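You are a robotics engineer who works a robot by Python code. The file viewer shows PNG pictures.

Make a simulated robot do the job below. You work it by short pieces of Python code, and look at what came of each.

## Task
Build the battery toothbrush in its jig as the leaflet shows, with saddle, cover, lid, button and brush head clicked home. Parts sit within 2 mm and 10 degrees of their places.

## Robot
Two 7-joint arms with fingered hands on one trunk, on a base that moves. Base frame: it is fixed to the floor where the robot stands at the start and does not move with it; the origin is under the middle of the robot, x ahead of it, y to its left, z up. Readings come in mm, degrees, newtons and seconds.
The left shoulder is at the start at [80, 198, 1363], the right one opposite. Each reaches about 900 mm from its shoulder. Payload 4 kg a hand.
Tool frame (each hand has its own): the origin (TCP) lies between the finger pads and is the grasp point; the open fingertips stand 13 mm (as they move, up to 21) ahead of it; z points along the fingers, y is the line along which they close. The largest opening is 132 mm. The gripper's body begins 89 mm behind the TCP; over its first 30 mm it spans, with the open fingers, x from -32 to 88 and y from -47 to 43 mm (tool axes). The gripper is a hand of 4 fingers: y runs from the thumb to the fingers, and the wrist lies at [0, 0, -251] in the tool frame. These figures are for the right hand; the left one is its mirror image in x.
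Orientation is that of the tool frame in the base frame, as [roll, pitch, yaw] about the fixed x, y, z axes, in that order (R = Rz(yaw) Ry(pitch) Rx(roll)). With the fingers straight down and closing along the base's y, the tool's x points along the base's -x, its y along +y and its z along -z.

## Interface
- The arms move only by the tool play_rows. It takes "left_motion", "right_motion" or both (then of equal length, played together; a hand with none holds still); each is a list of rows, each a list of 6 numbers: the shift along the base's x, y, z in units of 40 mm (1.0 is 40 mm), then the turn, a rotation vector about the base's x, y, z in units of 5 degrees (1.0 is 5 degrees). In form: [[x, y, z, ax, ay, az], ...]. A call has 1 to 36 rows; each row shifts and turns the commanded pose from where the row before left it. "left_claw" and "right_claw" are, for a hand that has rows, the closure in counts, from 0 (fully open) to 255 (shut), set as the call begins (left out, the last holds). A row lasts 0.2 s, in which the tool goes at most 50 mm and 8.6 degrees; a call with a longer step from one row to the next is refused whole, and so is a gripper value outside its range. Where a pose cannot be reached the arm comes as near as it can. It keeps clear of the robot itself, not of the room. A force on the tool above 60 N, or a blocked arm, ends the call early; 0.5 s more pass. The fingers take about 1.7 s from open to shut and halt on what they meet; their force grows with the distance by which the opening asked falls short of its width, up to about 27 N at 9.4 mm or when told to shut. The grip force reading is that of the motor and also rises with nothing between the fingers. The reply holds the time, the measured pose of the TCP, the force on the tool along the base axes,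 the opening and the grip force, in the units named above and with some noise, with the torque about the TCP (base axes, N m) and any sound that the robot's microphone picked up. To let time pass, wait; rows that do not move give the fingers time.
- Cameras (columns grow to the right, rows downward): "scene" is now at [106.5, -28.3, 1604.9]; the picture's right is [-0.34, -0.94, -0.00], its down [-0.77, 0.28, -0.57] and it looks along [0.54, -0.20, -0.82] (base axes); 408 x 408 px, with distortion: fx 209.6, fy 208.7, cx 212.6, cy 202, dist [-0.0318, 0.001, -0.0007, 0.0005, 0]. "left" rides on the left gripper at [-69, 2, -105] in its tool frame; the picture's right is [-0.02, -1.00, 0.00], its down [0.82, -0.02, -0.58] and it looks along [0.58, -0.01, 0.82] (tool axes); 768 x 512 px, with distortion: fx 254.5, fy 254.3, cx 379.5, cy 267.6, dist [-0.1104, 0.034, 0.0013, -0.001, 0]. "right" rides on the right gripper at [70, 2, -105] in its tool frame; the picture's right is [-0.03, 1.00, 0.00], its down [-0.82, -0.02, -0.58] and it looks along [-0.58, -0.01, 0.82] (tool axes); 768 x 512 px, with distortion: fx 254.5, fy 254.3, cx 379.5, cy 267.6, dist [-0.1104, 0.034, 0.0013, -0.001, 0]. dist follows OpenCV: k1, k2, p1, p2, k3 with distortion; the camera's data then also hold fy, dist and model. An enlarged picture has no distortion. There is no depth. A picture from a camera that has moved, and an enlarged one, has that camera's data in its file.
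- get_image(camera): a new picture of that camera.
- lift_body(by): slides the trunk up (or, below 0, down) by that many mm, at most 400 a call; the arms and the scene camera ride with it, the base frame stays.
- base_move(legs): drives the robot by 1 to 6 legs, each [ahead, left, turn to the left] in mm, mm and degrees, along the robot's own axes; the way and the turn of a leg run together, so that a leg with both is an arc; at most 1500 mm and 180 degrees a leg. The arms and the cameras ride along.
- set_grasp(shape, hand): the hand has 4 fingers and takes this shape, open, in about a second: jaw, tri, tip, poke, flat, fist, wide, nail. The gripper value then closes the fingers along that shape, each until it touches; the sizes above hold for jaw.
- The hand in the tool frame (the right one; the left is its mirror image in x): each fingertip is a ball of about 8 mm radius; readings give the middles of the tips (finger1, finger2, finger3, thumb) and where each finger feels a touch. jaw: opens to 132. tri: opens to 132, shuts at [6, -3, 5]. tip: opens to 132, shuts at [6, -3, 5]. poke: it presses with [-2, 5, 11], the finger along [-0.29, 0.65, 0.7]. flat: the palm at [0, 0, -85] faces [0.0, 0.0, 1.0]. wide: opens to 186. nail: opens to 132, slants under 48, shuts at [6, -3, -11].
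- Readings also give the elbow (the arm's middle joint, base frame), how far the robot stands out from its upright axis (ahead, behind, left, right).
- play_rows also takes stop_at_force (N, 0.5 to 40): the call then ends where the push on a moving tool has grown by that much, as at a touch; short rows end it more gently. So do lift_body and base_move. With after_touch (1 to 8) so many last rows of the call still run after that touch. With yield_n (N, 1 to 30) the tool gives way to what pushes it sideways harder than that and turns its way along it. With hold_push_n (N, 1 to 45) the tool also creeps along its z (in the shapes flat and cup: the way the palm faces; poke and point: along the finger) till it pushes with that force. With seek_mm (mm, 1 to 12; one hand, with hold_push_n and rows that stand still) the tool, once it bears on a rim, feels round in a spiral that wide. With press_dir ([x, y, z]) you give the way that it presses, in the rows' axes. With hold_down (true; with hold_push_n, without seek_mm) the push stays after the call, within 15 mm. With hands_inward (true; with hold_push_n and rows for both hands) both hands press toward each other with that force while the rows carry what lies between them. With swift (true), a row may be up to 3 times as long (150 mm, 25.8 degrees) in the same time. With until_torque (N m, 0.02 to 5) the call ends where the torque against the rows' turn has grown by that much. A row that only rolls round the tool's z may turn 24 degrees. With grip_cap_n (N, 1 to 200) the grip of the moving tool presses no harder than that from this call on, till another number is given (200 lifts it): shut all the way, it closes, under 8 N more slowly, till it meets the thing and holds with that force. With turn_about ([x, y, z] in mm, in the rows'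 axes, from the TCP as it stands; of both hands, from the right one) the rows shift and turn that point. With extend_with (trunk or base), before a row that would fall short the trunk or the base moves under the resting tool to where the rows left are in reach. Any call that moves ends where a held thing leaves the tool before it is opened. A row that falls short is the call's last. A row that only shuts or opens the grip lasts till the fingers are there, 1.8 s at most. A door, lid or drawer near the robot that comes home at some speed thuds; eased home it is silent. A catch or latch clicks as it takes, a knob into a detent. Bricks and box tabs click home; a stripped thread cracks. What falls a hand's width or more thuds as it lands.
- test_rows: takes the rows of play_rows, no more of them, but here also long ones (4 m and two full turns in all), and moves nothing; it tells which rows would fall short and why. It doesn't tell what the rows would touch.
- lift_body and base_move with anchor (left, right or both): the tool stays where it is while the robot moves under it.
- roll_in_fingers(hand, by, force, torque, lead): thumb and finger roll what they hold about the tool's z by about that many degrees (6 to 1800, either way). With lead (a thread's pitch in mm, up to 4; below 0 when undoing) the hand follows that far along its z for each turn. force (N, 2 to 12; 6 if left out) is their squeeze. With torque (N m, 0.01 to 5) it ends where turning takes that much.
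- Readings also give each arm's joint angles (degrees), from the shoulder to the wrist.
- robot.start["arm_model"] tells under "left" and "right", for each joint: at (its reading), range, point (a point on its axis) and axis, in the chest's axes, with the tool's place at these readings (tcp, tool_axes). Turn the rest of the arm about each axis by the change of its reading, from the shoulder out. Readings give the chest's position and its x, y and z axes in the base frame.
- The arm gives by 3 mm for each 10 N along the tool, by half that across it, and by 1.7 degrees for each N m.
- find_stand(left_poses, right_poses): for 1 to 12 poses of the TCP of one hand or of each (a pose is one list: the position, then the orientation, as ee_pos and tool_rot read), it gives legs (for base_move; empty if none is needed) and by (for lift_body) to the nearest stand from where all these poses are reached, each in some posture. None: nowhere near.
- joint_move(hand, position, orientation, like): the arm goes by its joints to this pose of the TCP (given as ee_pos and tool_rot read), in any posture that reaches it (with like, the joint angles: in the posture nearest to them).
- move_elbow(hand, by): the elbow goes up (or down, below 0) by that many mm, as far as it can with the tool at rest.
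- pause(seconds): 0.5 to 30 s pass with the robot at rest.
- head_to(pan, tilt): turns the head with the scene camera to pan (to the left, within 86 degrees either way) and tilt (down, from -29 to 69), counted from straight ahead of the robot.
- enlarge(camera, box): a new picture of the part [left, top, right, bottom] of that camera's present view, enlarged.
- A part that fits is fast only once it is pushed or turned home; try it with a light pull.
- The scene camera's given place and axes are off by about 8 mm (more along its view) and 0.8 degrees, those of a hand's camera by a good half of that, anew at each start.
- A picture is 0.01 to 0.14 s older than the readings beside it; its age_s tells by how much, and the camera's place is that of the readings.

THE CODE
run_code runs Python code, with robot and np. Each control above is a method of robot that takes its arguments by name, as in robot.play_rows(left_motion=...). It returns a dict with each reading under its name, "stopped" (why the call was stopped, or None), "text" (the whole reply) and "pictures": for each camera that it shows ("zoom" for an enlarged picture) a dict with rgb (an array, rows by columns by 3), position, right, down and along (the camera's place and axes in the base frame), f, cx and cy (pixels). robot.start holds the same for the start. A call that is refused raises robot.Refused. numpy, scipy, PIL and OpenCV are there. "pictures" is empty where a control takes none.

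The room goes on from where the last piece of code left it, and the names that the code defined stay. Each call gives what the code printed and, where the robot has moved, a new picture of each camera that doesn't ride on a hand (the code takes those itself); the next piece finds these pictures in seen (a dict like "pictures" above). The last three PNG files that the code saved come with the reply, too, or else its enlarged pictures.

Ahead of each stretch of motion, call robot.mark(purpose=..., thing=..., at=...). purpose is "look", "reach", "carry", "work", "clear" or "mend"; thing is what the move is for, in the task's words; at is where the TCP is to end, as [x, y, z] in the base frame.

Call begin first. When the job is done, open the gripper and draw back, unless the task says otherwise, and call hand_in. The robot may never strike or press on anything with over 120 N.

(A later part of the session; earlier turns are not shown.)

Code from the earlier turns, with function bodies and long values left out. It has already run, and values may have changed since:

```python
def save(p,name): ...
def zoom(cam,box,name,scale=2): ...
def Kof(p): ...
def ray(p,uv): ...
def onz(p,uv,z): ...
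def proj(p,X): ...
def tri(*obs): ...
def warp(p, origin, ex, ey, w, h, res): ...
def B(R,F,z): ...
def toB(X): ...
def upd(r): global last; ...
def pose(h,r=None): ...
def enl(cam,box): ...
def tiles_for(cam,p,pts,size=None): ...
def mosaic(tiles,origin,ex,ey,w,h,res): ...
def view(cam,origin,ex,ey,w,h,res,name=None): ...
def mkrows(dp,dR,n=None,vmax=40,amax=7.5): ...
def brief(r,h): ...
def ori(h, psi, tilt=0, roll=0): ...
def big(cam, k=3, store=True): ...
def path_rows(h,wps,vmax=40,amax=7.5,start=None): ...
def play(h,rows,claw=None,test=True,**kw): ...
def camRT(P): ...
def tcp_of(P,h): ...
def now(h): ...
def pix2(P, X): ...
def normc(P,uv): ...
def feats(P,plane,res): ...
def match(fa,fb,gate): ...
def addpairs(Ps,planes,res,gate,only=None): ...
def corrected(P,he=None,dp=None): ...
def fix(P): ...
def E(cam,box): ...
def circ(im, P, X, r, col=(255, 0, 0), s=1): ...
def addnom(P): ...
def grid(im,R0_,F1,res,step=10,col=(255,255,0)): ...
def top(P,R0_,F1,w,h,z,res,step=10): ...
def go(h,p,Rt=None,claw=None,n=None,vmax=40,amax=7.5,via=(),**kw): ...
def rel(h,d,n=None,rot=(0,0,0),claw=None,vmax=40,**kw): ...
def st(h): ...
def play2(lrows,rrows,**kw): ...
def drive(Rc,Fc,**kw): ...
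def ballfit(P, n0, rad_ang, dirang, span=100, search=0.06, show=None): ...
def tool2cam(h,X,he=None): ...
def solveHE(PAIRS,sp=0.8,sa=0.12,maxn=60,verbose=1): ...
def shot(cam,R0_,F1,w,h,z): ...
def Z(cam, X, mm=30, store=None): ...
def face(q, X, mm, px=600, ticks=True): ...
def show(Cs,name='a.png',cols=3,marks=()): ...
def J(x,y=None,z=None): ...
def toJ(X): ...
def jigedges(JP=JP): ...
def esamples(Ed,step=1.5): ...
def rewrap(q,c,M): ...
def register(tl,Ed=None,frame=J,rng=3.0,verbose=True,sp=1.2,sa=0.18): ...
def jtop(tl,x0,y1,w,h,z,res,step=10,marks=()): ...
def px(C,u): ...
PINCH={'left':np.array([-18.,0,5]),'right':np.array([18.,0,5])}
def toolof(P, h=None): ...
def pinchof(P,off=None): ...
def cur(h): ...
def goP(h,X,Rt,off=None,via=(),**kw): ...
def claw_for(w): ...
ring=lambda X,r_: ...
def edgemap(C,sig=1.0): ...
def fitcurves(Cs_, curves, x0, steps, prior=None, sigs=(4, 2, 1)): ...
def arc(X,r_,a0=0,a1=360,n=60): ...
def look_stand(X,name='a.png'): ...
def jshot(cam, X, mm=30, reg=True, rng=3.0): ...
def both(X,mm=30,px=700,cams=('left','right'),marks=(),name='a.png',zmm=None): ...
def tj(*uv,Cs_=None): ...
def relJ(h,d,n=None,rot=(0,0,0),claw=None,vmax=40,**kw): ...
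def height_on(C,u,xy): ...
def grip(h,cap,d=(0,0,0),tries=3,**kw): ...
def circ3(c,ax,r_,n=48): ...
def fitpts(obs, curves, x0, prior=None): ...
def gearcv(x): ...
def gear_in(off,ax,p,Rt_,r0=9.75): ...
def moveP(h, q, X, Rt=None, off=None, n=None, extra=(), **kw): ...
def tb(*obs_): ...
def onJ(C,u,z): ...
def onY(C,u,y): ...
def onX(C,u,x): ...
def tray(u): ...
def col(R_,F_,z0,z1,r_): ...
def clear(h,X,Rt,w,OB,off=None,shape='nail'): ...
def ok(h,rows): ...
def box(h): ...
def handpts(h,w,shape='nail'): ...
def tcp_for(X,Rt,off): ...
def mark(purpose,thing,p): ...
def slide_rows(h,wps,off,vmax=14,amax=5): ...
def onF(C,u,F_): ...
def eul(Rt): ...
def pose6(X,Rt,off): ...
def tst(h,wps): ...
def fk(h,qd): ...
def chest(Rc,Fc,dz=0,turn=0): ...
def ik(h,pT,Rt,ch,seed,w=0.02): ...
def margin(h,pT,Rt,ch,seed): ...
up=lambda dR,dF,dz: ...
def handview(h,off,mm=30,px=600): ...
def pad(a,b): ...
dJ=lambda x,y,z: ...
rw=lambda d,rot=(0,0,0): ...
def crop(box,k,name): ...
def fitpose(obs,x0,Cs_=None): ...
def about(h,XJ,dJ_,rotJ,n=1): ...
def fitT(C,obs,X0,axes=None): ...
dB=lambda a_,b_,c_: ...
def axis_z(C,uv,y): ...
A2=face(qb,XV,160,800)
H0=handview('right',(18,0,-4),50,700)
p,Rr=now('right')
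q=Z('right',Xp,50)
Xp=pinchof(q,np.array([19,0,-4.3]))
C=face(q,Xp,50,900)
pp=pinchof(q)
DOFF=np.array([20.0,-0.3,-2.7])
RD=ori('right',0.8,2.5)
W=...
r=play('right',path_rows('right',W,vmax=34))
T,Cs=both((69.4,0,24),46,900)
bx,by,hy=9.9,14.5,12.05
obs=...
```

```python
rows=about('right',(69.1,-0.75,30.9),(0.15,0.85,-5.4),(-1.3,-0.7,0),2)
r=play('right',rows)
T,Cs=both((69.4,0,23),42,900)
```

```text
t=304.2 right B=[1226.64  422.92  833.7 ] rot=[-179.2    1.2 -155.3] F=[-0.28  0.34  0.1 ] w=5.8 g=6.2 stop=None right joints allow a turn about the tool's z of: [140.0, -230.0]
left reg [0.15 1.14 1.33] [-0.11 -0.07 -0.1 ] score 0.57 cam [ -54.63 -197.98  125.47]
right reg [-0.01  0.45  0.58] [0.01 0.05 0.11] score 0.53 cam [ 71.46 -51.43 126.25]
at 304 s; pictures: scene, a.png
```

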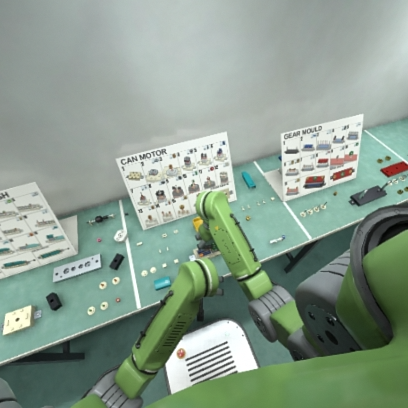

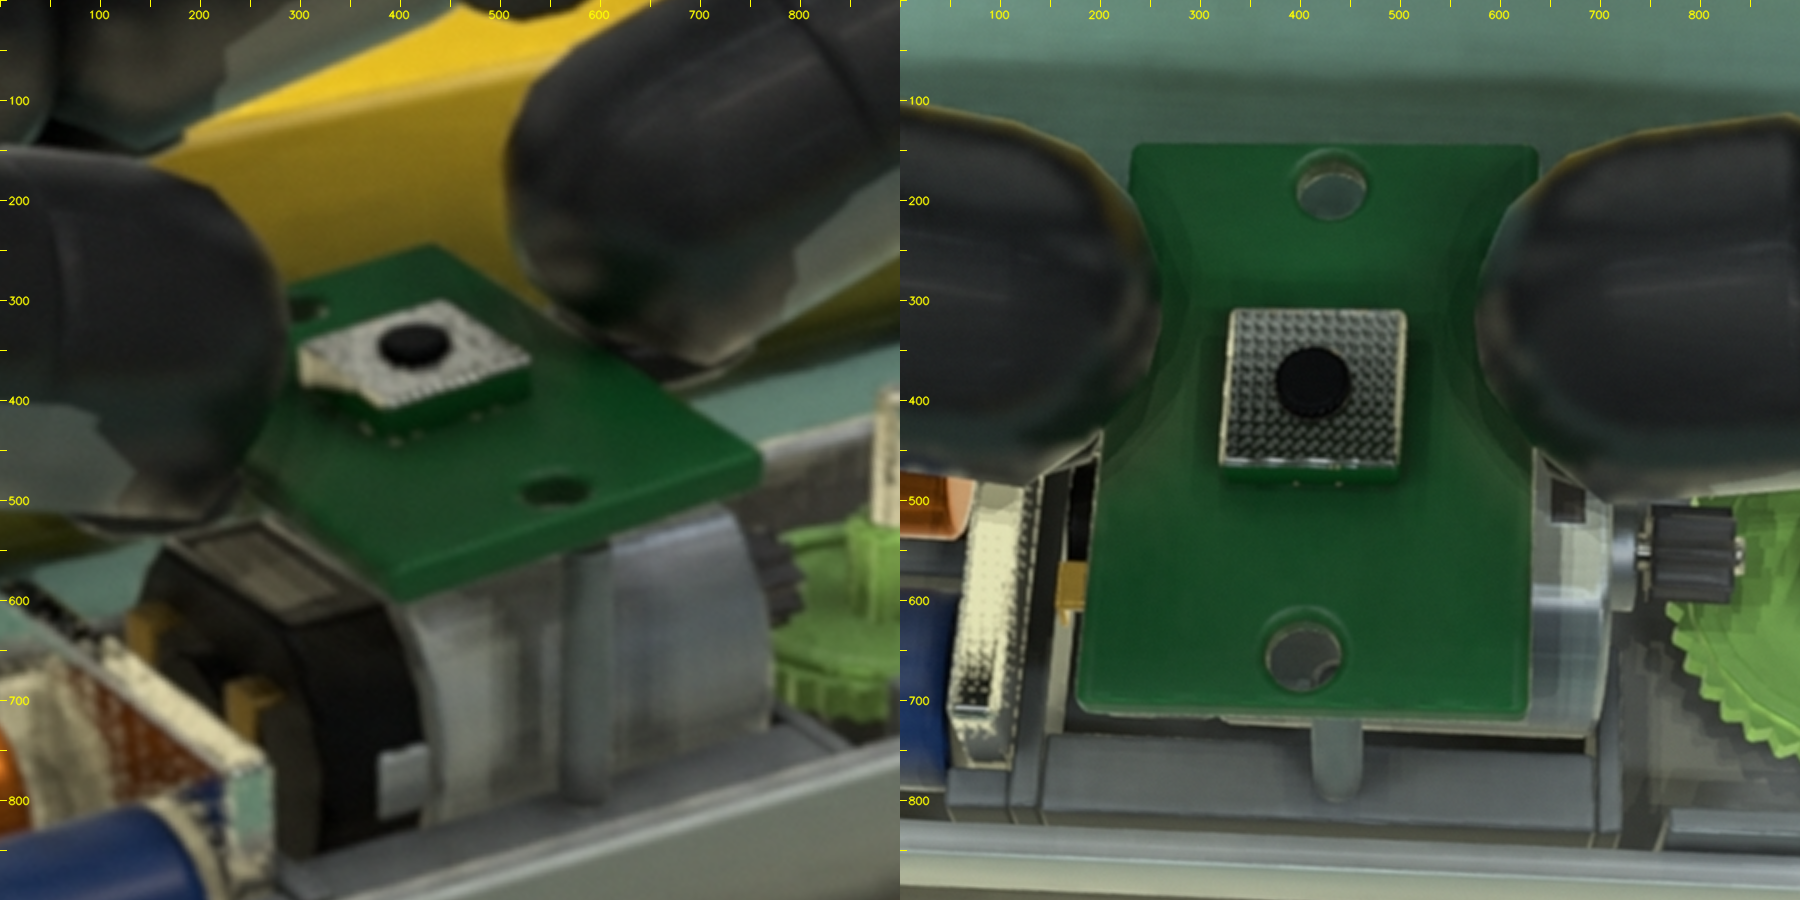

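```python
obs=[(0,(bx,by,0),(431,242)),(0,(bx,-by,0),(763,458)),(0,(-bx,-by,0),(395,573)),(0,(0,-hy,0),(556,491)),(0,(0,hy,0),(297,309)),
     (1,(-bx,by,0),(232,143)),(1,(bx,by,0),(639,145)),(1,(bx,-by,0),(630,709)),(1,(-bx,-by,0),(177,703)),(1,(0,hy,0),(431,184)),(1,(0,-hy,0),(404,649))]
print(fitpose(obs,[69.4,0,25.6,0,0,0]))
print('near post foot',tj((586,793),(436,780)))
print('near post top R',onJ(Cs[1],(438,683),23.0))
st('right')
```

```text
(array([67.99,  0.75, 25.63,  0.84, -3.4 , -0.51]), np.float64(3.62))
near post foot (array([ 69.27, -11.87,  10.25]), [0.08, 0.08])
near post top R [ 69.35 -11.64  23.  ]
right TCP [1226.21  423.56  834.84] psi,tilt,roll [ 0.72  1.22 -0.69]
at 304 s; pictures: none, as the robot has not moved
```

```python
rows=about('right',(68.0,0.75,25.6),(1.35,-0.6,-0.2),(-0.5,2.3,0),1)
r=play('right',rows); print(r.get('right_touch'))
T,Cs=both((69.4,0,23),42,900)
```

```text
t=304.8 right B=[1227.44  421.03  833.9 ] rot=[ 178.5    0.6 -155.3] F=[-0.56 -0.52  1.5 ] w=5.8 g=6.1 stop=None right joints allow a turn about the tool's z of: [140.0, -230.0]
[[19.5, 11.1, -3.0], None, None, [18.7, -9.4, -4.2]]
left reg [0.05 0.96 0.76] [ 0.05 -0.03 -0.16] score 0.57 cam [ -54.45 -198.29  124.91]
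right reg [-0.88  0.27  1.74] [-0.04 -0.1  -0.08] score 0.52 cam [ 76.6  -51.25 126.8 ]
at 305 s; pictures: scene, a.png
```

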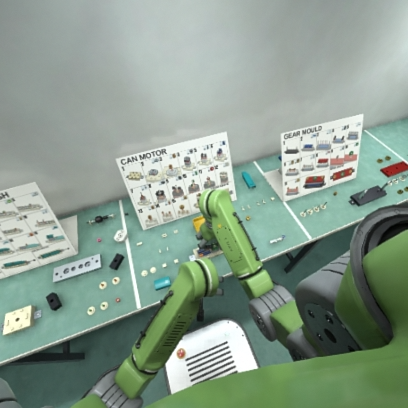

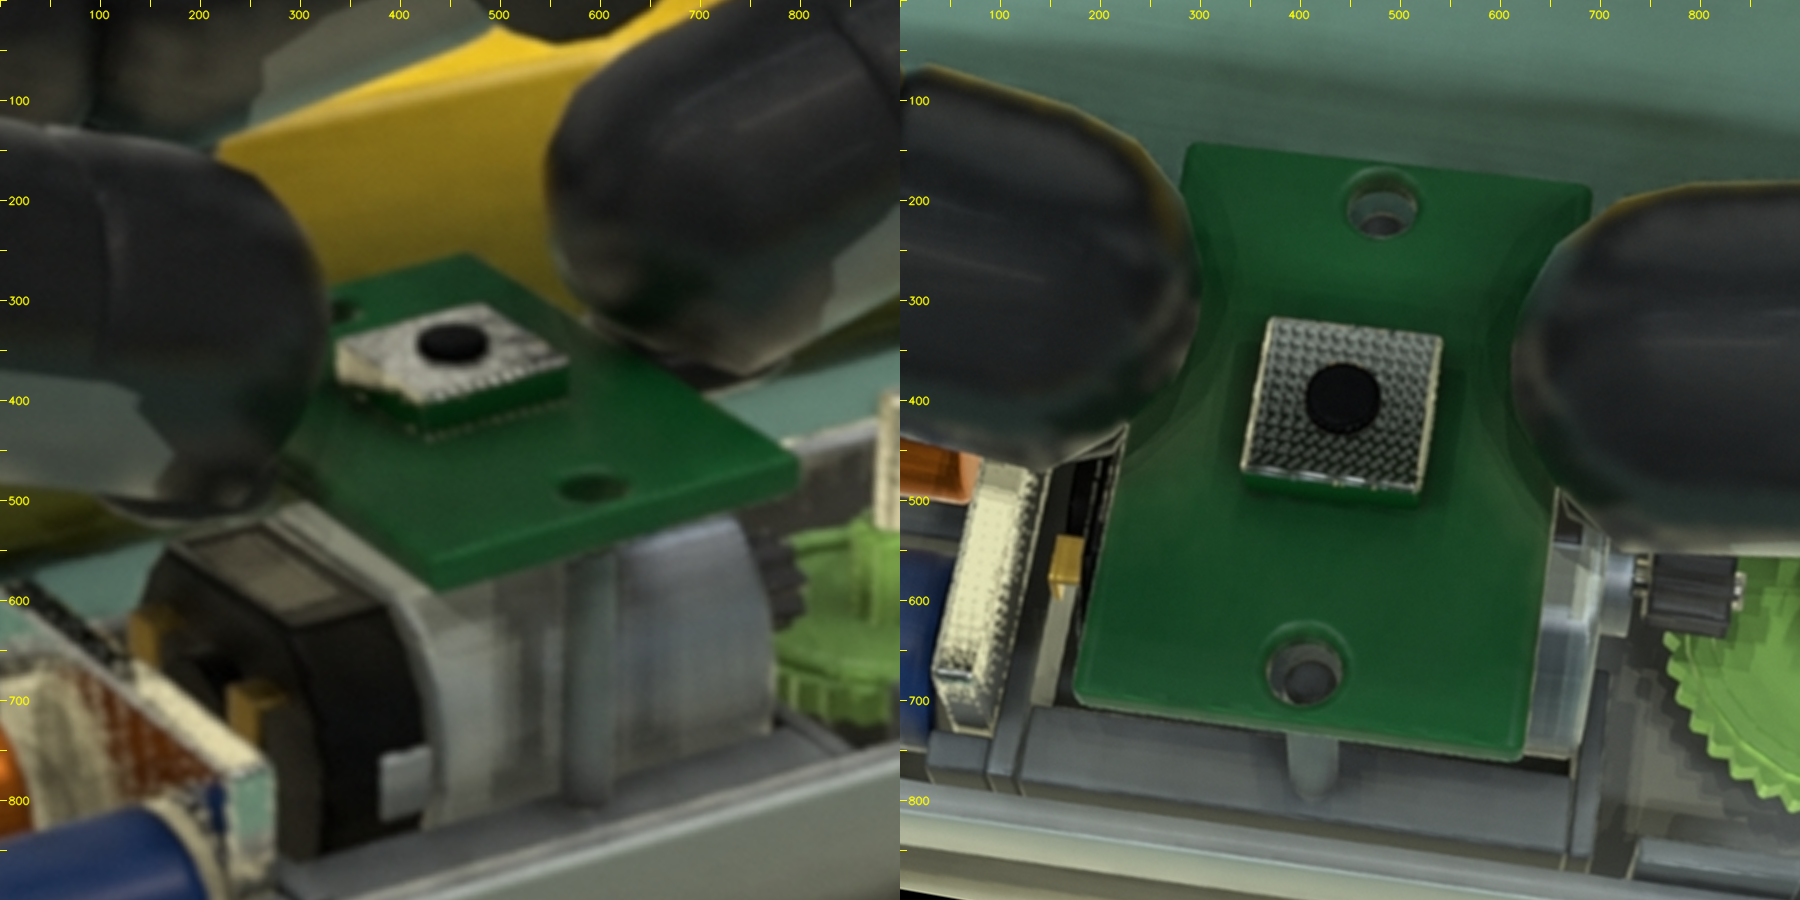

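```python
rows=[rw(dJ(0.15,0,-0.8))]+[rw(dJ(0,0,-1.0))]*6
r=play('right',rows,stop_at_force=2.8); print(r.get('right_touch'))
T,Cs=both((69.4,0,20),42,900)
```

```text
t=307.0 right B=[1227.87  421.5   828.1 ] rot=[ 178.5    0.6 -155.3] F=[ 0.33 -0.25  0.3 ] w=6.1 g=6.2 stop=stopped in row 7 (right hand): the force on the tool changed by as much as was asked; the commanded pose now lies on the row's line, as far along as the tool got right joints allow a turn about the tool's z of: [130.0, -230.0] | stopped in row 7 (right hand): the force on the tool changed by as much as was asked; the commanded pose now lies on the row's line, as far along as the tool got
[[20.4, 9.9, -3.2], None, None, [18.9, -8.9, -3.6]]
left reg [0.22 1.3  0.92] [-0.03 -0.05 -0.12] score 0.58 cam [ -54.38 -197.91  125.06]
right reg [-0.45  1.31  1.49] [-0.04  0.05 -0.1 ] score 0.51 cam [ 76.25 -50.95 121.46]
at 307 s; pictures: scene, a.png
```

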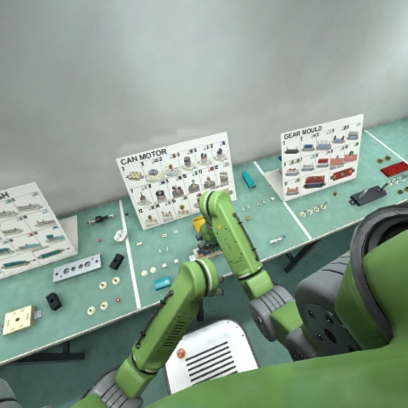

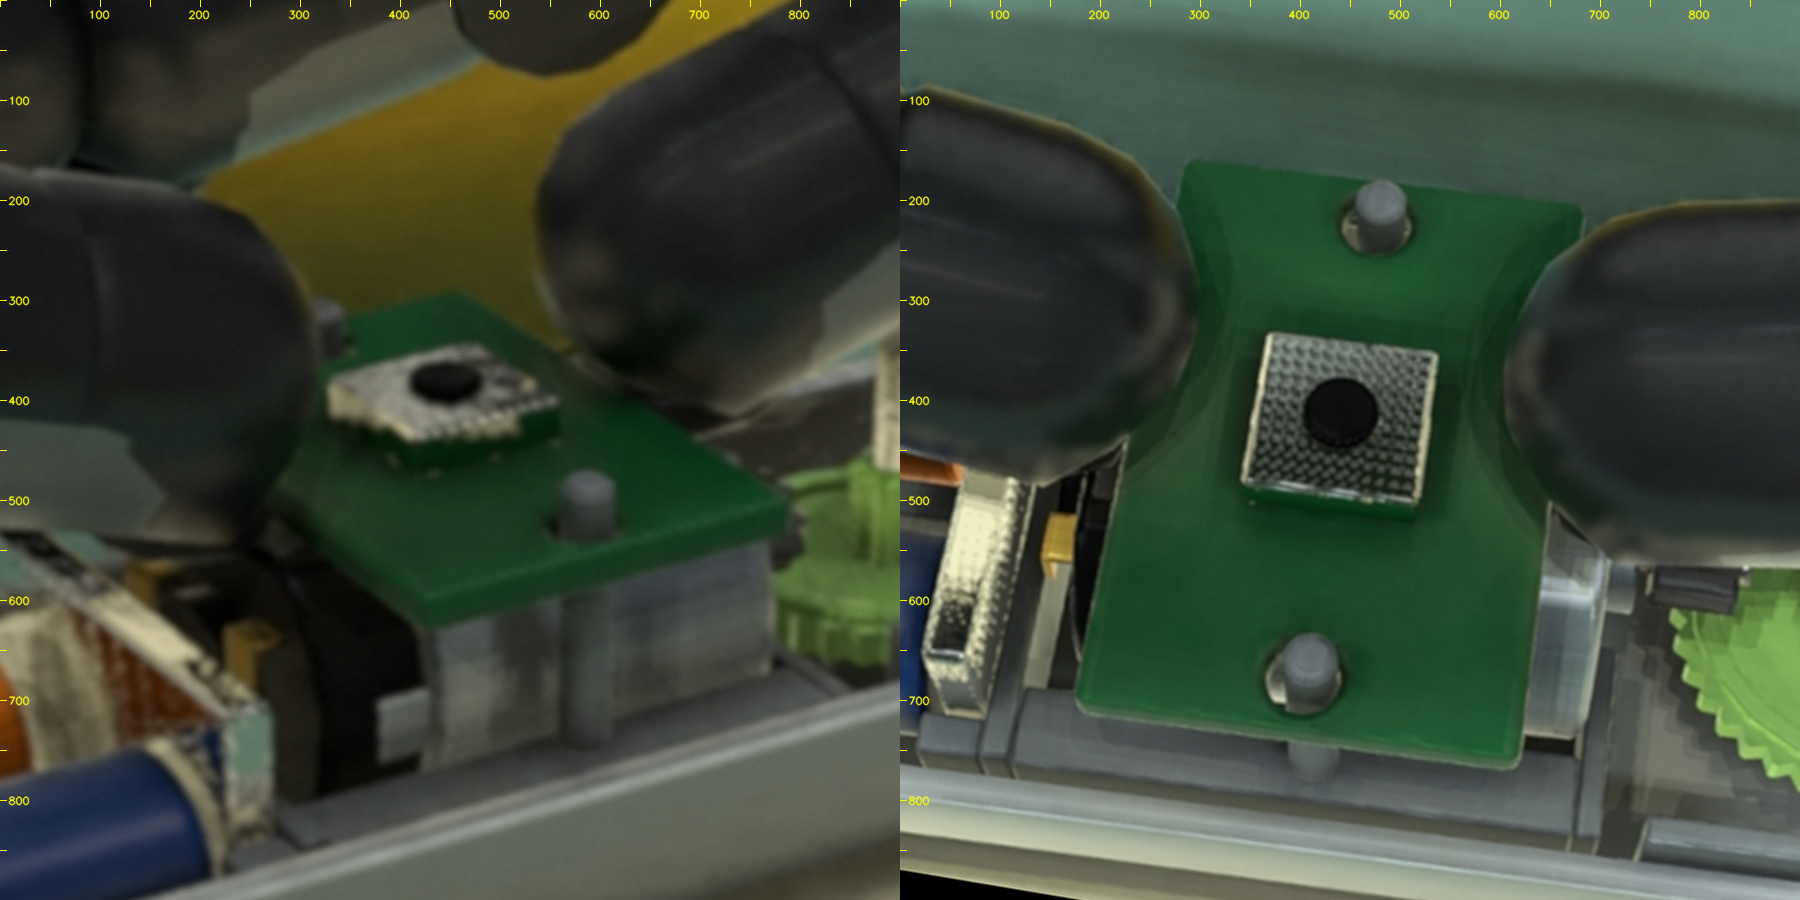

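```python
mark('clear','board',now('right')[0]+np.array([0,0,25]))
r=play('right',[rw((0,0,0.2)),[0]*6,rw((0,0,0.5))],claw=claw_for(22),grip_cap_n=200); print(r.get('right_touch'))
r=play('right',[rw((0,0,3)),rw((0,0,7)),rw(dJ(4,2,12))])
T,Cs=both((69.4,0,20),46,800)
cv=[toB(onz(A2,u,800)) for u in [(468,615),(603,549),(258,372)]]; print(cv, height_on(A2,(530,528),((onz(A2,(468,615),800)+onz(A2,(603,549),800))/2)[:2]))
print('ring',toB(onz(A2,(491,470),818)),'nose',toB(onz(A2,(217,250),812)),toB(onz(A2,(285,218),812)))
RV=ori('right',0,0); qr=r['right_joint angles']; print(qr,r['chest position'])
for Rc,Fc,dz in ((1075,8,-46),(1075,8,-120),(1150,55,-46),(1230,55,-46),(1150,55,-100),(1110,55,-100)):
    ch=chest(Rc,Fc,dz)
    print(Rc,Fc,dz,margin('right',B(1504,672,798),RV,ch,qr),margin('right',J(96,0,8),ori('right',-89.2,0),ch,[30,-20,50,70,140,140,100]))
```

```text
t=308.9 right B=[1229.01  422.85  828.  ] rot=[ 178.5    0.7 -155.3] F=[-1.09  0.26 -0.3 ] w=22.1 g=0.1 stop=None right joints allow a turn about the tool's z of: [140.0, -230.0]
None
t=310.0 right B=[1231.99  425.37  850.1 ] rot=[ 178.4    0.7 -155.3] F=[-0.48  0.65 -1.3 ] w=22.1 g=0.0 stop=None right joints allow a turn about the tool's z of: [150.0, -230.0]
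left reg [0.32 0.85 0.82] [ 0.05  0.   -0.09] score 0.59 cam [ -54.31 -198.44  124.96]
right reg [-0.41  0.84  1.49] [ 0.04  0.14 -0.06] score 0.54 cam [ 82.14 -48.49 143.66]
[array([1488.32,  628.15,  800.  ]), array([1520.03,  626.62,  800.  ]), array([1491.12,  705.33,  800.  ])] 815.9848498151626
ring [1504.6   643.41  818.  ] nose [1497.34  729.06  812.  ] [1513.92  728.63  812.  ]
[-6.5, -16.8, 38.9, 91.3, 121.8, 147.6, 35.9] [438.9, -985.0, 1317.6]
1075 8 -46 ([22, 66, -12, 19, 157, 81, 45], 27.7) ([-3, -28, 49, 85, 131, 134, 133], 0.0)
1075 8 -120 ([22, 73, -12, 19, 152, 93, 41], 9.3) ([-3, -39, 73, 76, 122, 145, 125], 0.0)
1150 55 -46 ([16, 43, 4, 40, 147, 105, 41], 0.0) ([-19, -29, 40, 97, 128, 138, 146], 0.0)
1230 55 -46 ([8, 36, 7, 47, 145, 110, 46], 0.0) ([-33, -14, 23, 102, 123, 145, 154], 0.0)
1150 55 -100 ([16, 39, 10, 48, 139, 119, 33], 0.0) ([-19, -42, 65, 87, 124, 143, 142], 0.0)
1110 55 -100 ([20, 43, 7, 44, 142, 115, 31], 0.0) ([-11, -44, 65, 90, 124, 143, 134], 0.0)
at 310 s; pictures: scene, a.png
```

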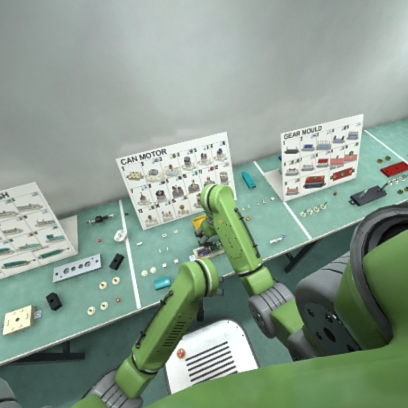

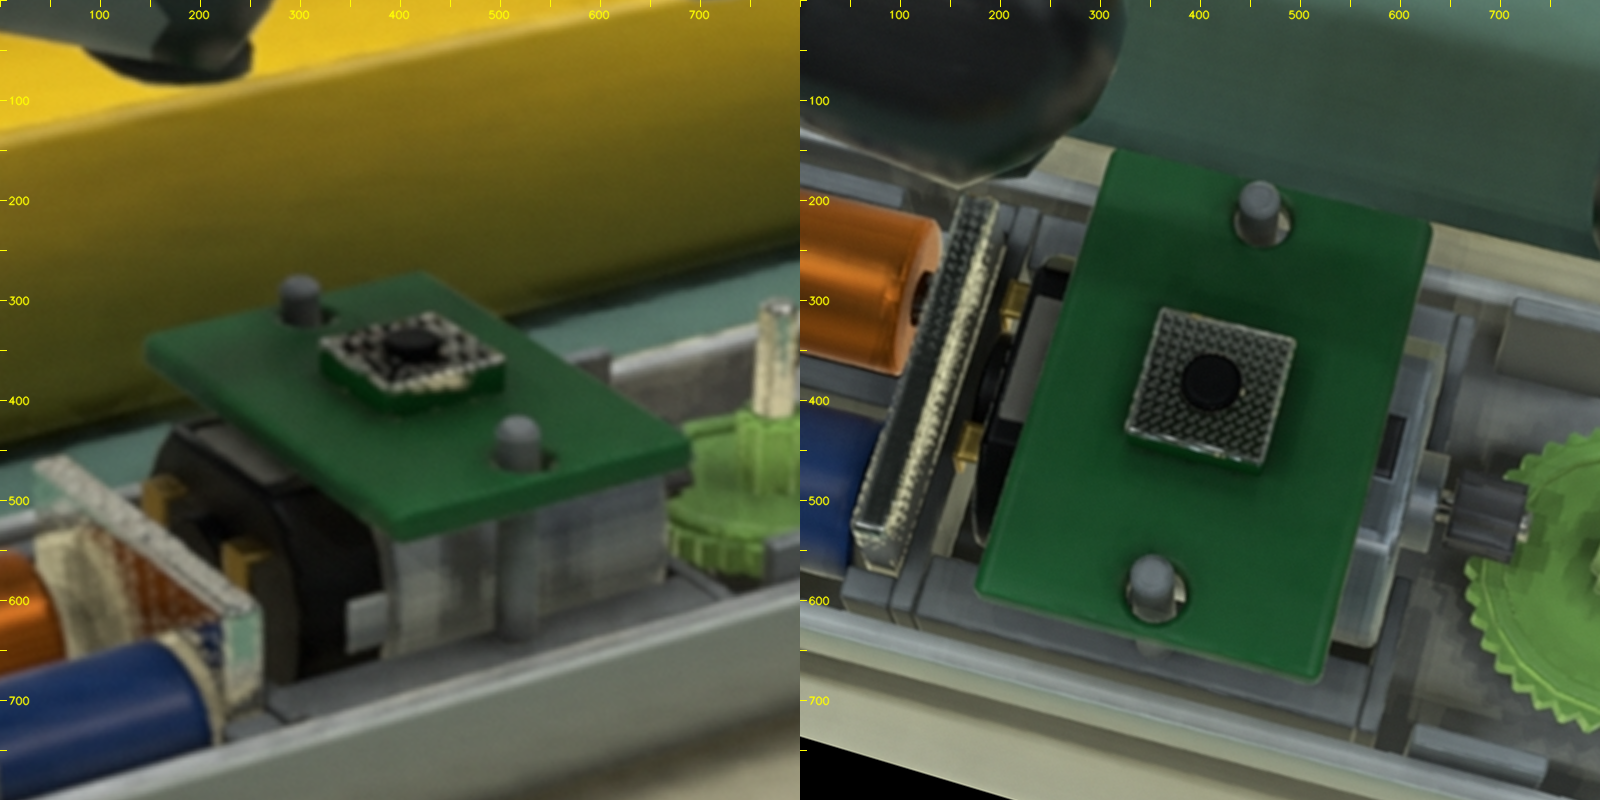

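```python
for Rc,Fc,dz in ((1075,56,-46),(1100,56,-46),(1125,56,-46)):
    ch=chest(Rc,Fc,dz)
    print(Rc,Fc,dz,margin('right',B(1505,668,798),RV,ch,qr),margin('right',B(1505,668,850),RV,ch,qr))
```

```text
1075 56 -46 ([24, 55, -4, 27, 152, 94, 38], 0.0) ([24, 47, 5, 40, 144, 112, 30], 0.0)
1100 56 -46 ([21, 48, 0, 34, 149, 100, 38], 0.0) ([21, 43, 7, 44, 142, 115, 30], 0.0)
1125 56 -46 ([19, 44, 3, 39, 148, 103, 39], 0.0) ([19, 40, 9, 47, 140, 118, 31], 0.0)
at 310 s; pictures: none, as the robot has not moved
```

```python
print('gear leaflet foot',toB(onz(A2,(694,190),800)))
RV=ori('right',-1.5,0)
XV=B(1505.3,668,800)
mark('reach','cover',XV+np.array([0,0,-2]))
r=drive(1100,50)
W=[(B(1440,505,862),RV),(B(1500,560,858),RV),(B(1505.3,655,845),RV),(B(1505.3,668,822),RV)]
r=play('right',path_rows('right',W,vmax=32),claw=claw_for(41))
print(r['right_fingertips'],r['right_joint angles'])
XVc=B(1505,672,812)
q=Z('right',XVc,120); C=face(q,XVc,120,1000); pp=pinchof(q,np.array([0,0,-2.7])); print(toB(pp)); st('right')
show([C],'a.png',1,marks=[np.array([pp[0],pp[1],816])])
```

```text
gear leaflet foot [1595.49  695.73  800.  ]
base [1100.9    54.49    0.  ] 0.03138333120070769 None
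t=314.8 right B=[1504.8   667.26  822.1 ] rot=[ 179.9    0.  -157.8] F=[ 0.3   0.19 -0.2 ] w=39.0 g=0.1 stop=None right joints allow a turn about the tool's z of: [130.0, -210.0]
[[18.3, 27.7, -10.2], [-18.1, 28.7, -10.5], [-18.3, -27.9, -11.2], [18.2, -28.8, -10.0]] [20.6, 42.7, 7.4, 39.7, 145.0, 109.0, 35.9]
[1504.48  666.36  826.74]
right TCP [1504.48  666.36  824.04] psi,tilt,roll [-1.67 -0.05  0.05]
at 315 s; pictures: scene, a.png
```

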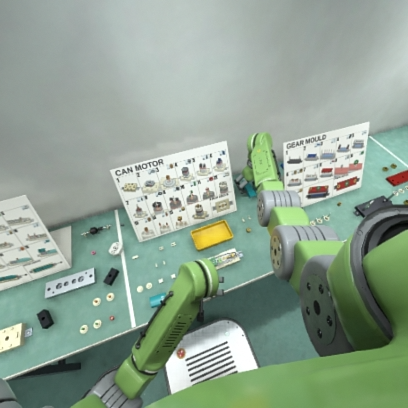

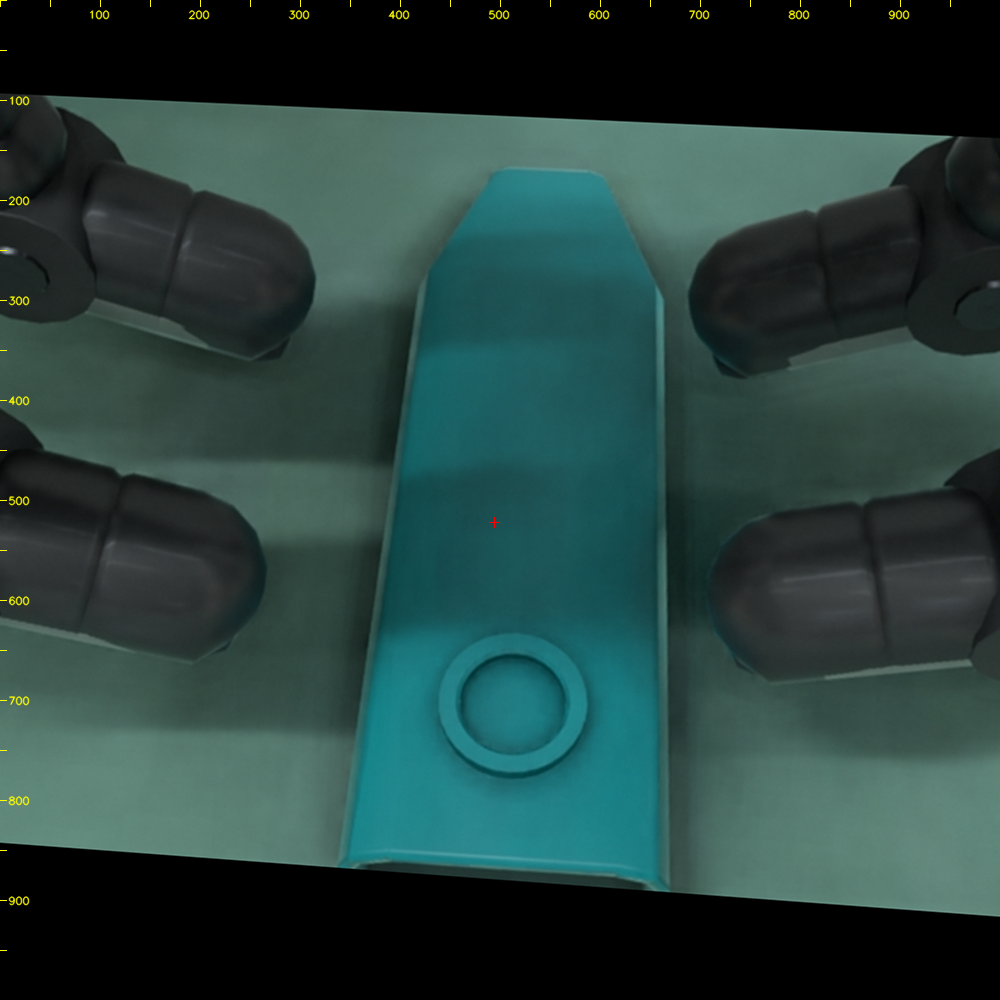

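```python
L1,L2,R1,R2=[toB(onz(C,u,812)) for u in [(342,850),(417,300),(667,868),(663,308)]]
print(L1,L2,R1,R2,R1[0]-L1[0],R2[0]-L2[0])
m1=(L1+R1)/2; m2=(L2+R2)/2; angV=np.degrees(np.arctan2(-(m2[0]-m1[0]),m2[1]-m1[1])); print(m1,m2,angV)
print('rear',toB(onz(C,(505,866),816)),'ring',toB(onz(C,(513,703),817.5)),np.linalg.norm(onz(C,(459,702),817.5)-onz(C,(567,705),817.5)),np.linalg.norm(onz(C,(439,702),817.5)-onz(C,(587,705),817.5)),'nose',toB(onz(C,(547,169),812)))
```

```text
[1489.81  629.84  812.  ] [1493.38  703.83  812.  ] [1522.37  628.55  812.  ] [1526.47  702.91  812.  ] 32.5592488309137 33.08479957599161
[1506.09  629.19  812.  ] [1509.92  703.37  812.  ] -2.954943595614155
rear [1506.22  627.4   816.  ] ring [1506.83  643.58  817.5 ] 11.106238412652715 15.217288164781772 nose [1511.08  729.82  812.  ]
at 315 s; pictures: none, as the robot has not moved
```

```python
d=B(1508.2,670,800.8)-pp; print(toB(pp+d)-toB(pp))
rows=[rw(d*np.array([1,1,0.2]),(0,0,-1.3)),rw(d*np.array([0,0,0.35])),rw(d*np.array([0,0,0.3])),rw(d*np.array([0,0,0.15]))]
r=play('right',rows,stop_at_force=4)
q=Z('right',XVc,120); C=face(q,XVc,120,900); pp=pinchof(q,np.array([0,0,-2.7])); print(toB(pp)); st('right')
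show([C],'a.png',1,marks=[np.array([pp[0],pp[1],816])])
```

```text
[  3.72   3.64 -25.94]
t=316.2 right B=[1508.09  670.51  797.3 ] rot=[ 179.9    0.1 -158.8] F=[-0.67 -0.03  2.1 ] w=39.1 g=0.1 stop=None right joints allow a turn about the tool's z of: [130.0, -220.0]
[1507.39  670.84  800.39]
right TCP [1507.39  670.84  797.69] psi,tilt,roll [-2.64  0.15  0.01]
at 316 s; pictures: scene, a.png
```

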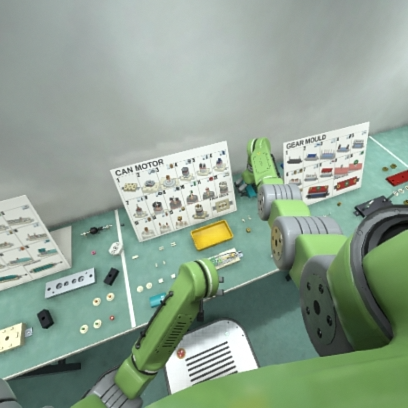

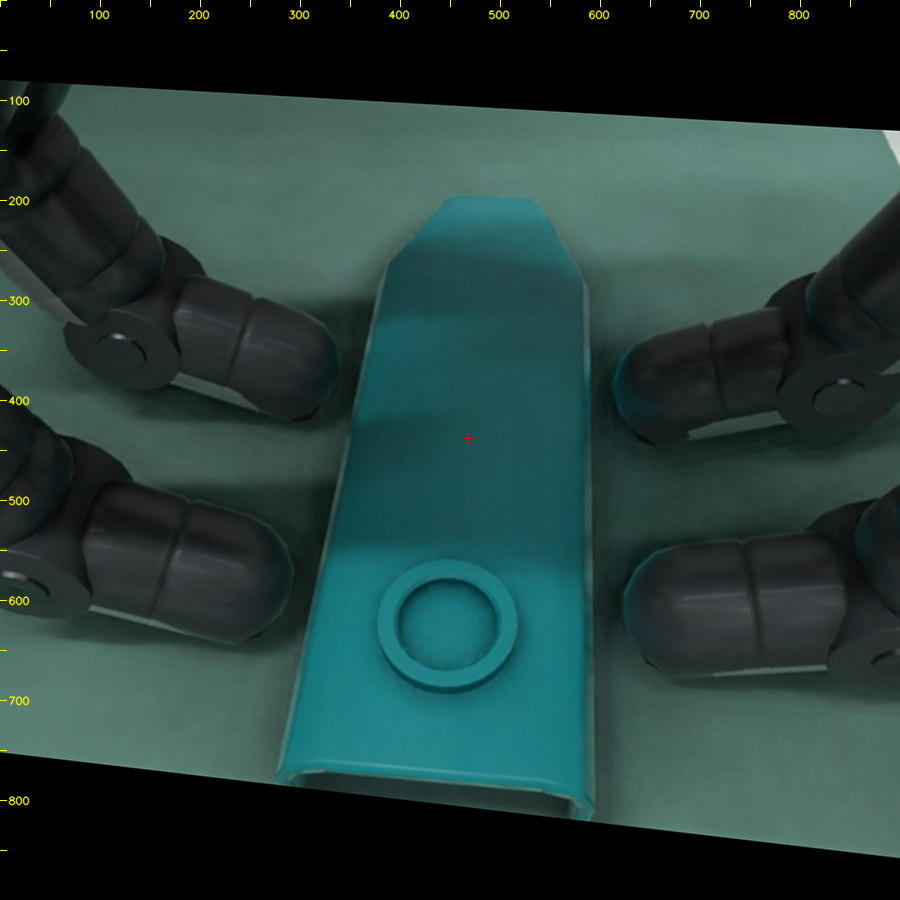

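```python
r=play('right',[rw((0,0,0.9))]+[[0]*6]*3,claw=255,grip_cap_n=12)
print(r['right_fingertips'],r.get('right_touch'))
assert r['right_grip_force']>3 and r.get('right_touch')
RVj=ori('right',-89.2,0)
mark('carry','cover',J(96,0,8))
r=play('right',[rw((0,0,4)),rw(dB(0,-2,8)),rw(dB(0,-8,12))])
print(r['right_fingertips'],r.get('right_touch'))
p,Rr=now('right'); Xp=p+Rr.apply((10,0,-15))
q=Z('right',Xp,140); C=face(q,Xp,140,1000); pp=pinchof(q,np.array([0,0,-2.7])); print(toB(pp))
show([C],'a.png',1)
```

```text
t=318.1 right B=[1506.38  670.83  798.4 ] rot=[ 179.9    0.2 -158.8] F=[-0.28 -0.64  0.3 ] w=29.5 g=11.5 stop=None right joints allow a turn about the tool's z of: [130.0, -220.0]
[[18.4, 21.0, -12.2], [-17.1, 20.8, -12.5], [-18.5, -21.2, -11.1], [18.0, -23.2, -12.1]] [[17.7, 15.8, -11.7], [-19.1, 16.2, -11.7], [-18.2, -17.1, -10.6], [18.6, -17.0, -12.2]]
t=319.2 right B=[1506.1  658.6  822.5] rot=[-180.     0.3 -158.7] F=[ 0.14  0.81 -0.2 ] w=29.5 g=12.1 stop=None right joints allow a turn about the tool's z of: [130.0, -210.0]
[[18.4, 21.0, -12.2], [-17.1, 20.8, -12.5], [-18.5, -21.2, -11.1], [18.0, -23.2, -12.1]] [[16.9, 16.2, -11.8], [-19.7, 16.2, -11.6], [-18.2, -17.0, -11.3], [17.5, -17.0, -11.8]]
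[1507.32  660.42  825.73]
at 319 s; pictures: scene, a.png
```

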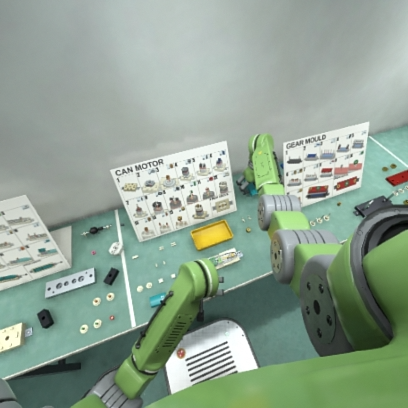

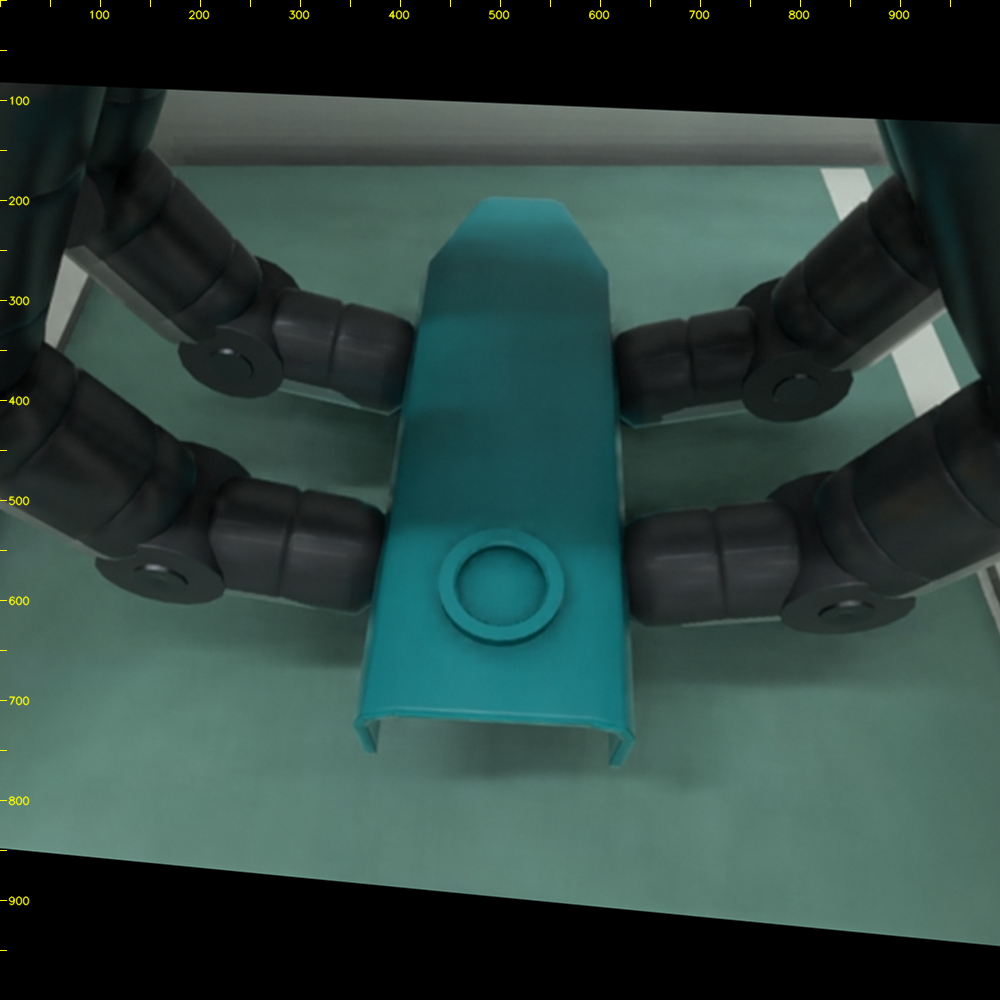

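```python
pT,RT=toolof(q)
def intool(u,zt): return RT.inv().apply(onz(C,u,pinchof(q,np.array([20,0,zt]))[2])-pT)
rc=intool((501,585),-19.1); fl=intool((366,752),-1.6); fr=intool((621,765),-1.6); ns=intool((522,198),-12)
print(rc,fl,fr,ns, intool((495,718),-17.6))
VOFF=np.array([rc[0],rc[1],-1.6])
Ra=ori('right',-25,0)
r=play('right',path_rows('right',[(B(1503,610,850),RV),(B(1480,535,860),Ra)],vmax=32))
r=drive(1075,2)
W=[(tcp_for(J(110,18,48),ori('right',-80,0),VOFF),ori('right',-80,0)),(tcp_for(J(69.4,0,28),RVj,VOFF),RVj)]
r=play('right',path_rows('right',W,vmax=28,amax=8)); print(r.get('right_touch'))
st('left')
T,Cs=both((58,0,22),60,800)
T2,Cs2=both((145,0,20),60,800,name='b.png')
```

```text
[ 25.49  -1.11 -19.12] [42.17 15.77 -1.68] [ 41.87 -17.8   -1.66] [-63.13  -0.08 -11.73] [ 41.8   -1.37 -17.67]
t=321.1 right B=[1479.51  536.95  859.8 ] rot=[-179.9   -0.2  178.6] F=[ 0.23 -0.21 -0.5 ] w=29.5 g=12.5 stop=None right joints allow a turn about the tool's z of: [140.0, -220.0]
base [1076.96    0.13    0.  ] -0.1686166687992916 None
t=325.4 right B=[1252.26  406.44  838.9 ] rot=[-179.9   -0.1  114.7] F=[-0.57 -0.3  -0.4 ] w=29.2 g=11.8 stop=None right joints allow a turn about the tool's z of: [60.0, -310.0]
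[[17.9, 16.3, -11.6], [-17.9, 15.9, -12.1], [-18.1, -17.4, -11.5], [18.3, -17.6, -12.4]]
left TCP [1137.46  276.14  852.17] psi,tilt,roll [-21.54   9.95  -0.14]
left reg [-1.47  1.56  1.68] [ 0.01 -0.22 -0.19] score 0.52 cam [ -56.   -200.33  124.93]
right reg [-1.4   0.75  1.31] [ 0.    0.03 -0.08] score 0.34 cam [ 24.04   0.88 132.64]
left reg [-0.05  2.27  1.82] [-0.02  0.16 -0.08] score 0.51 cam [ -54.58 -199.62  125.06]
right reg [-1.32  0.7   1.33] [ 0.03  0.06 -0.02] score 0.34 cam [ 24.13   0.83 132.66]
at 325 s; pictures: scene, a.png, b.png
```

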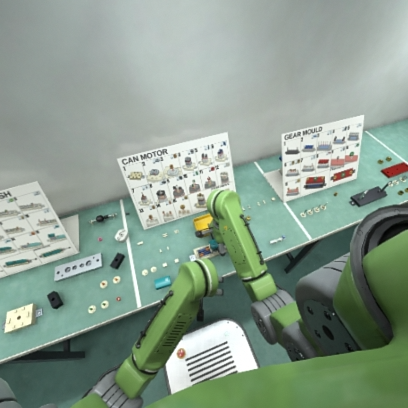

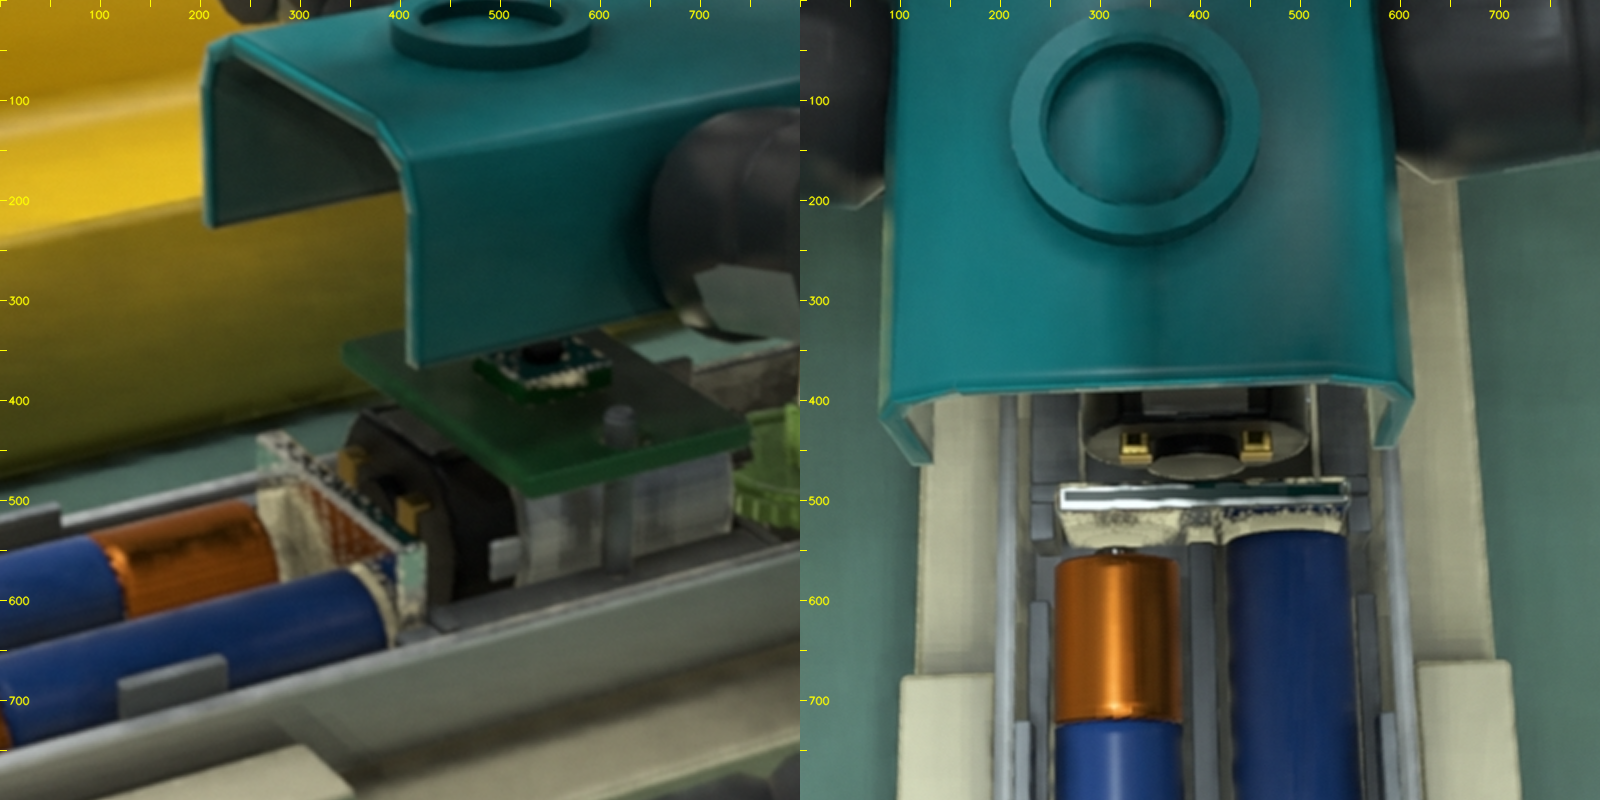

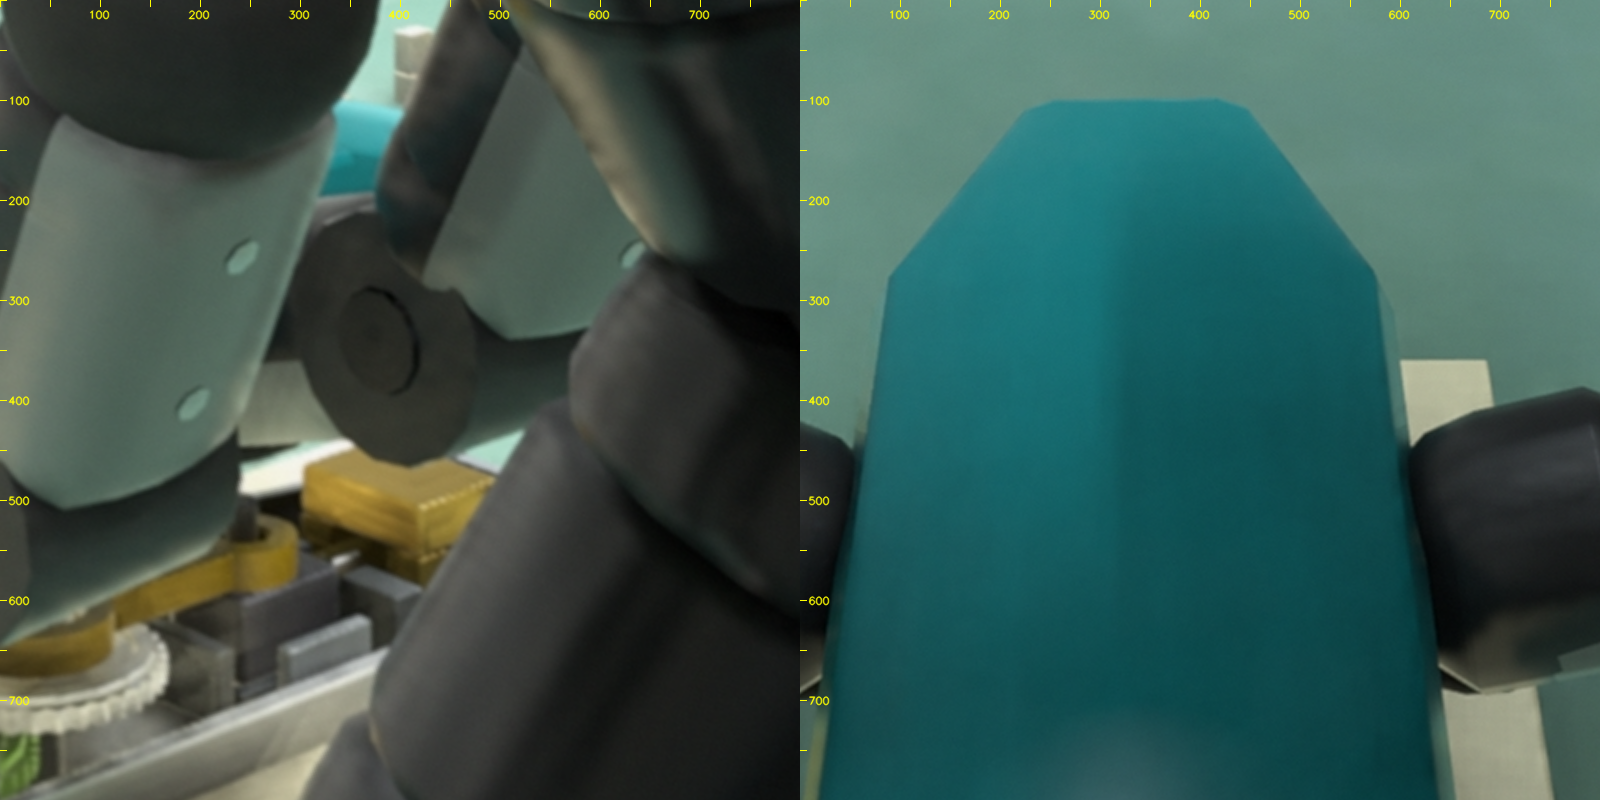

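```python
print('-y outer foot',tj((419,368),(595,447)),'+y inner foot',tj((214,228),(133,462)))
zf=tj((419,368),(595,447))[0][2]
print('feet',[onJ(Cs[1],u,zf) for u in [(112,464),(133,462),(575,448),(595,447)]])
print('ring',tj((492,17),(336,124)))
print('rim',[onJ(Cs[1],u,10) for u in [(196,600),(215,600),(586,600),(604,600)]])
print('board corners',onJ(Cs[0],(343,348),20.6),onJ(Cs[0],(528,476),20.6),onJ(Cs[0],(753,428),20.6),'post',onJ(Cs[0],(619,410),23.1))
print('shoulder',[onJ(Cs2[1],u,zf+13.5) for u in [(90,277),(577,272)]],[onJ(Cs[1],u,zf+13.5) for u in [(90,392),(606,380)]],'nose',[onJ(Cs2[1],u,zf+9) for u in [(225,110),(448,109)]])
TR=T[1][0]; print('tool says',toJ(pinchof(TR,VOFF))); st('right')
```

```text
-y outer foot (array([ 51.76, -13.29,  30.87]), [0.23, 0.23]) +y inner foot (array([51.57, 18.26, 30.8 ]), [0.27, 0.27])
feet [array([51.19, 19.77, 30.87]), array([51.3 , 18.34, 30.87]), array([ 51.5 , -11.83,  30.87]), array([ 51.54, -13.2 ,  30.87])]
ring (array([67.37,  3.42, 49.3 ]), [0.41, 0.41])
rim [array([45.34, 16.6 , 10.  ]), array([45.3 , 15.09, 10.  ]), array([ 44.53, -14.56,  10.  ]), array([ 44.5, -16. ,  10. ])]
board corners [60.6  13.57 20.6 ] [ 60.92 -13.67  20.6 ] [ 79.89 -14.85  20.6 ] post [ 69.9  -11.79  23.1 ]
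shoulder [array([130.22,  19.45,  44.37]), array([130.5 , -11.02,  44.37])] [array([52.09, 18.71, 44.37]), array([ 52.04, -12.25,  44.37])] nose [array([154.3 ,  12.48,  39.87]), array([154.31,  -3.55,  39.87])]
tool says [68.58  3.01 28.53]
right TCP [1252.76  406.78  838.9 ] psi,tilt,roll [-89.14  -0.09  -0.22]
at 325 s; pictures: none, as the robot has not moved
```

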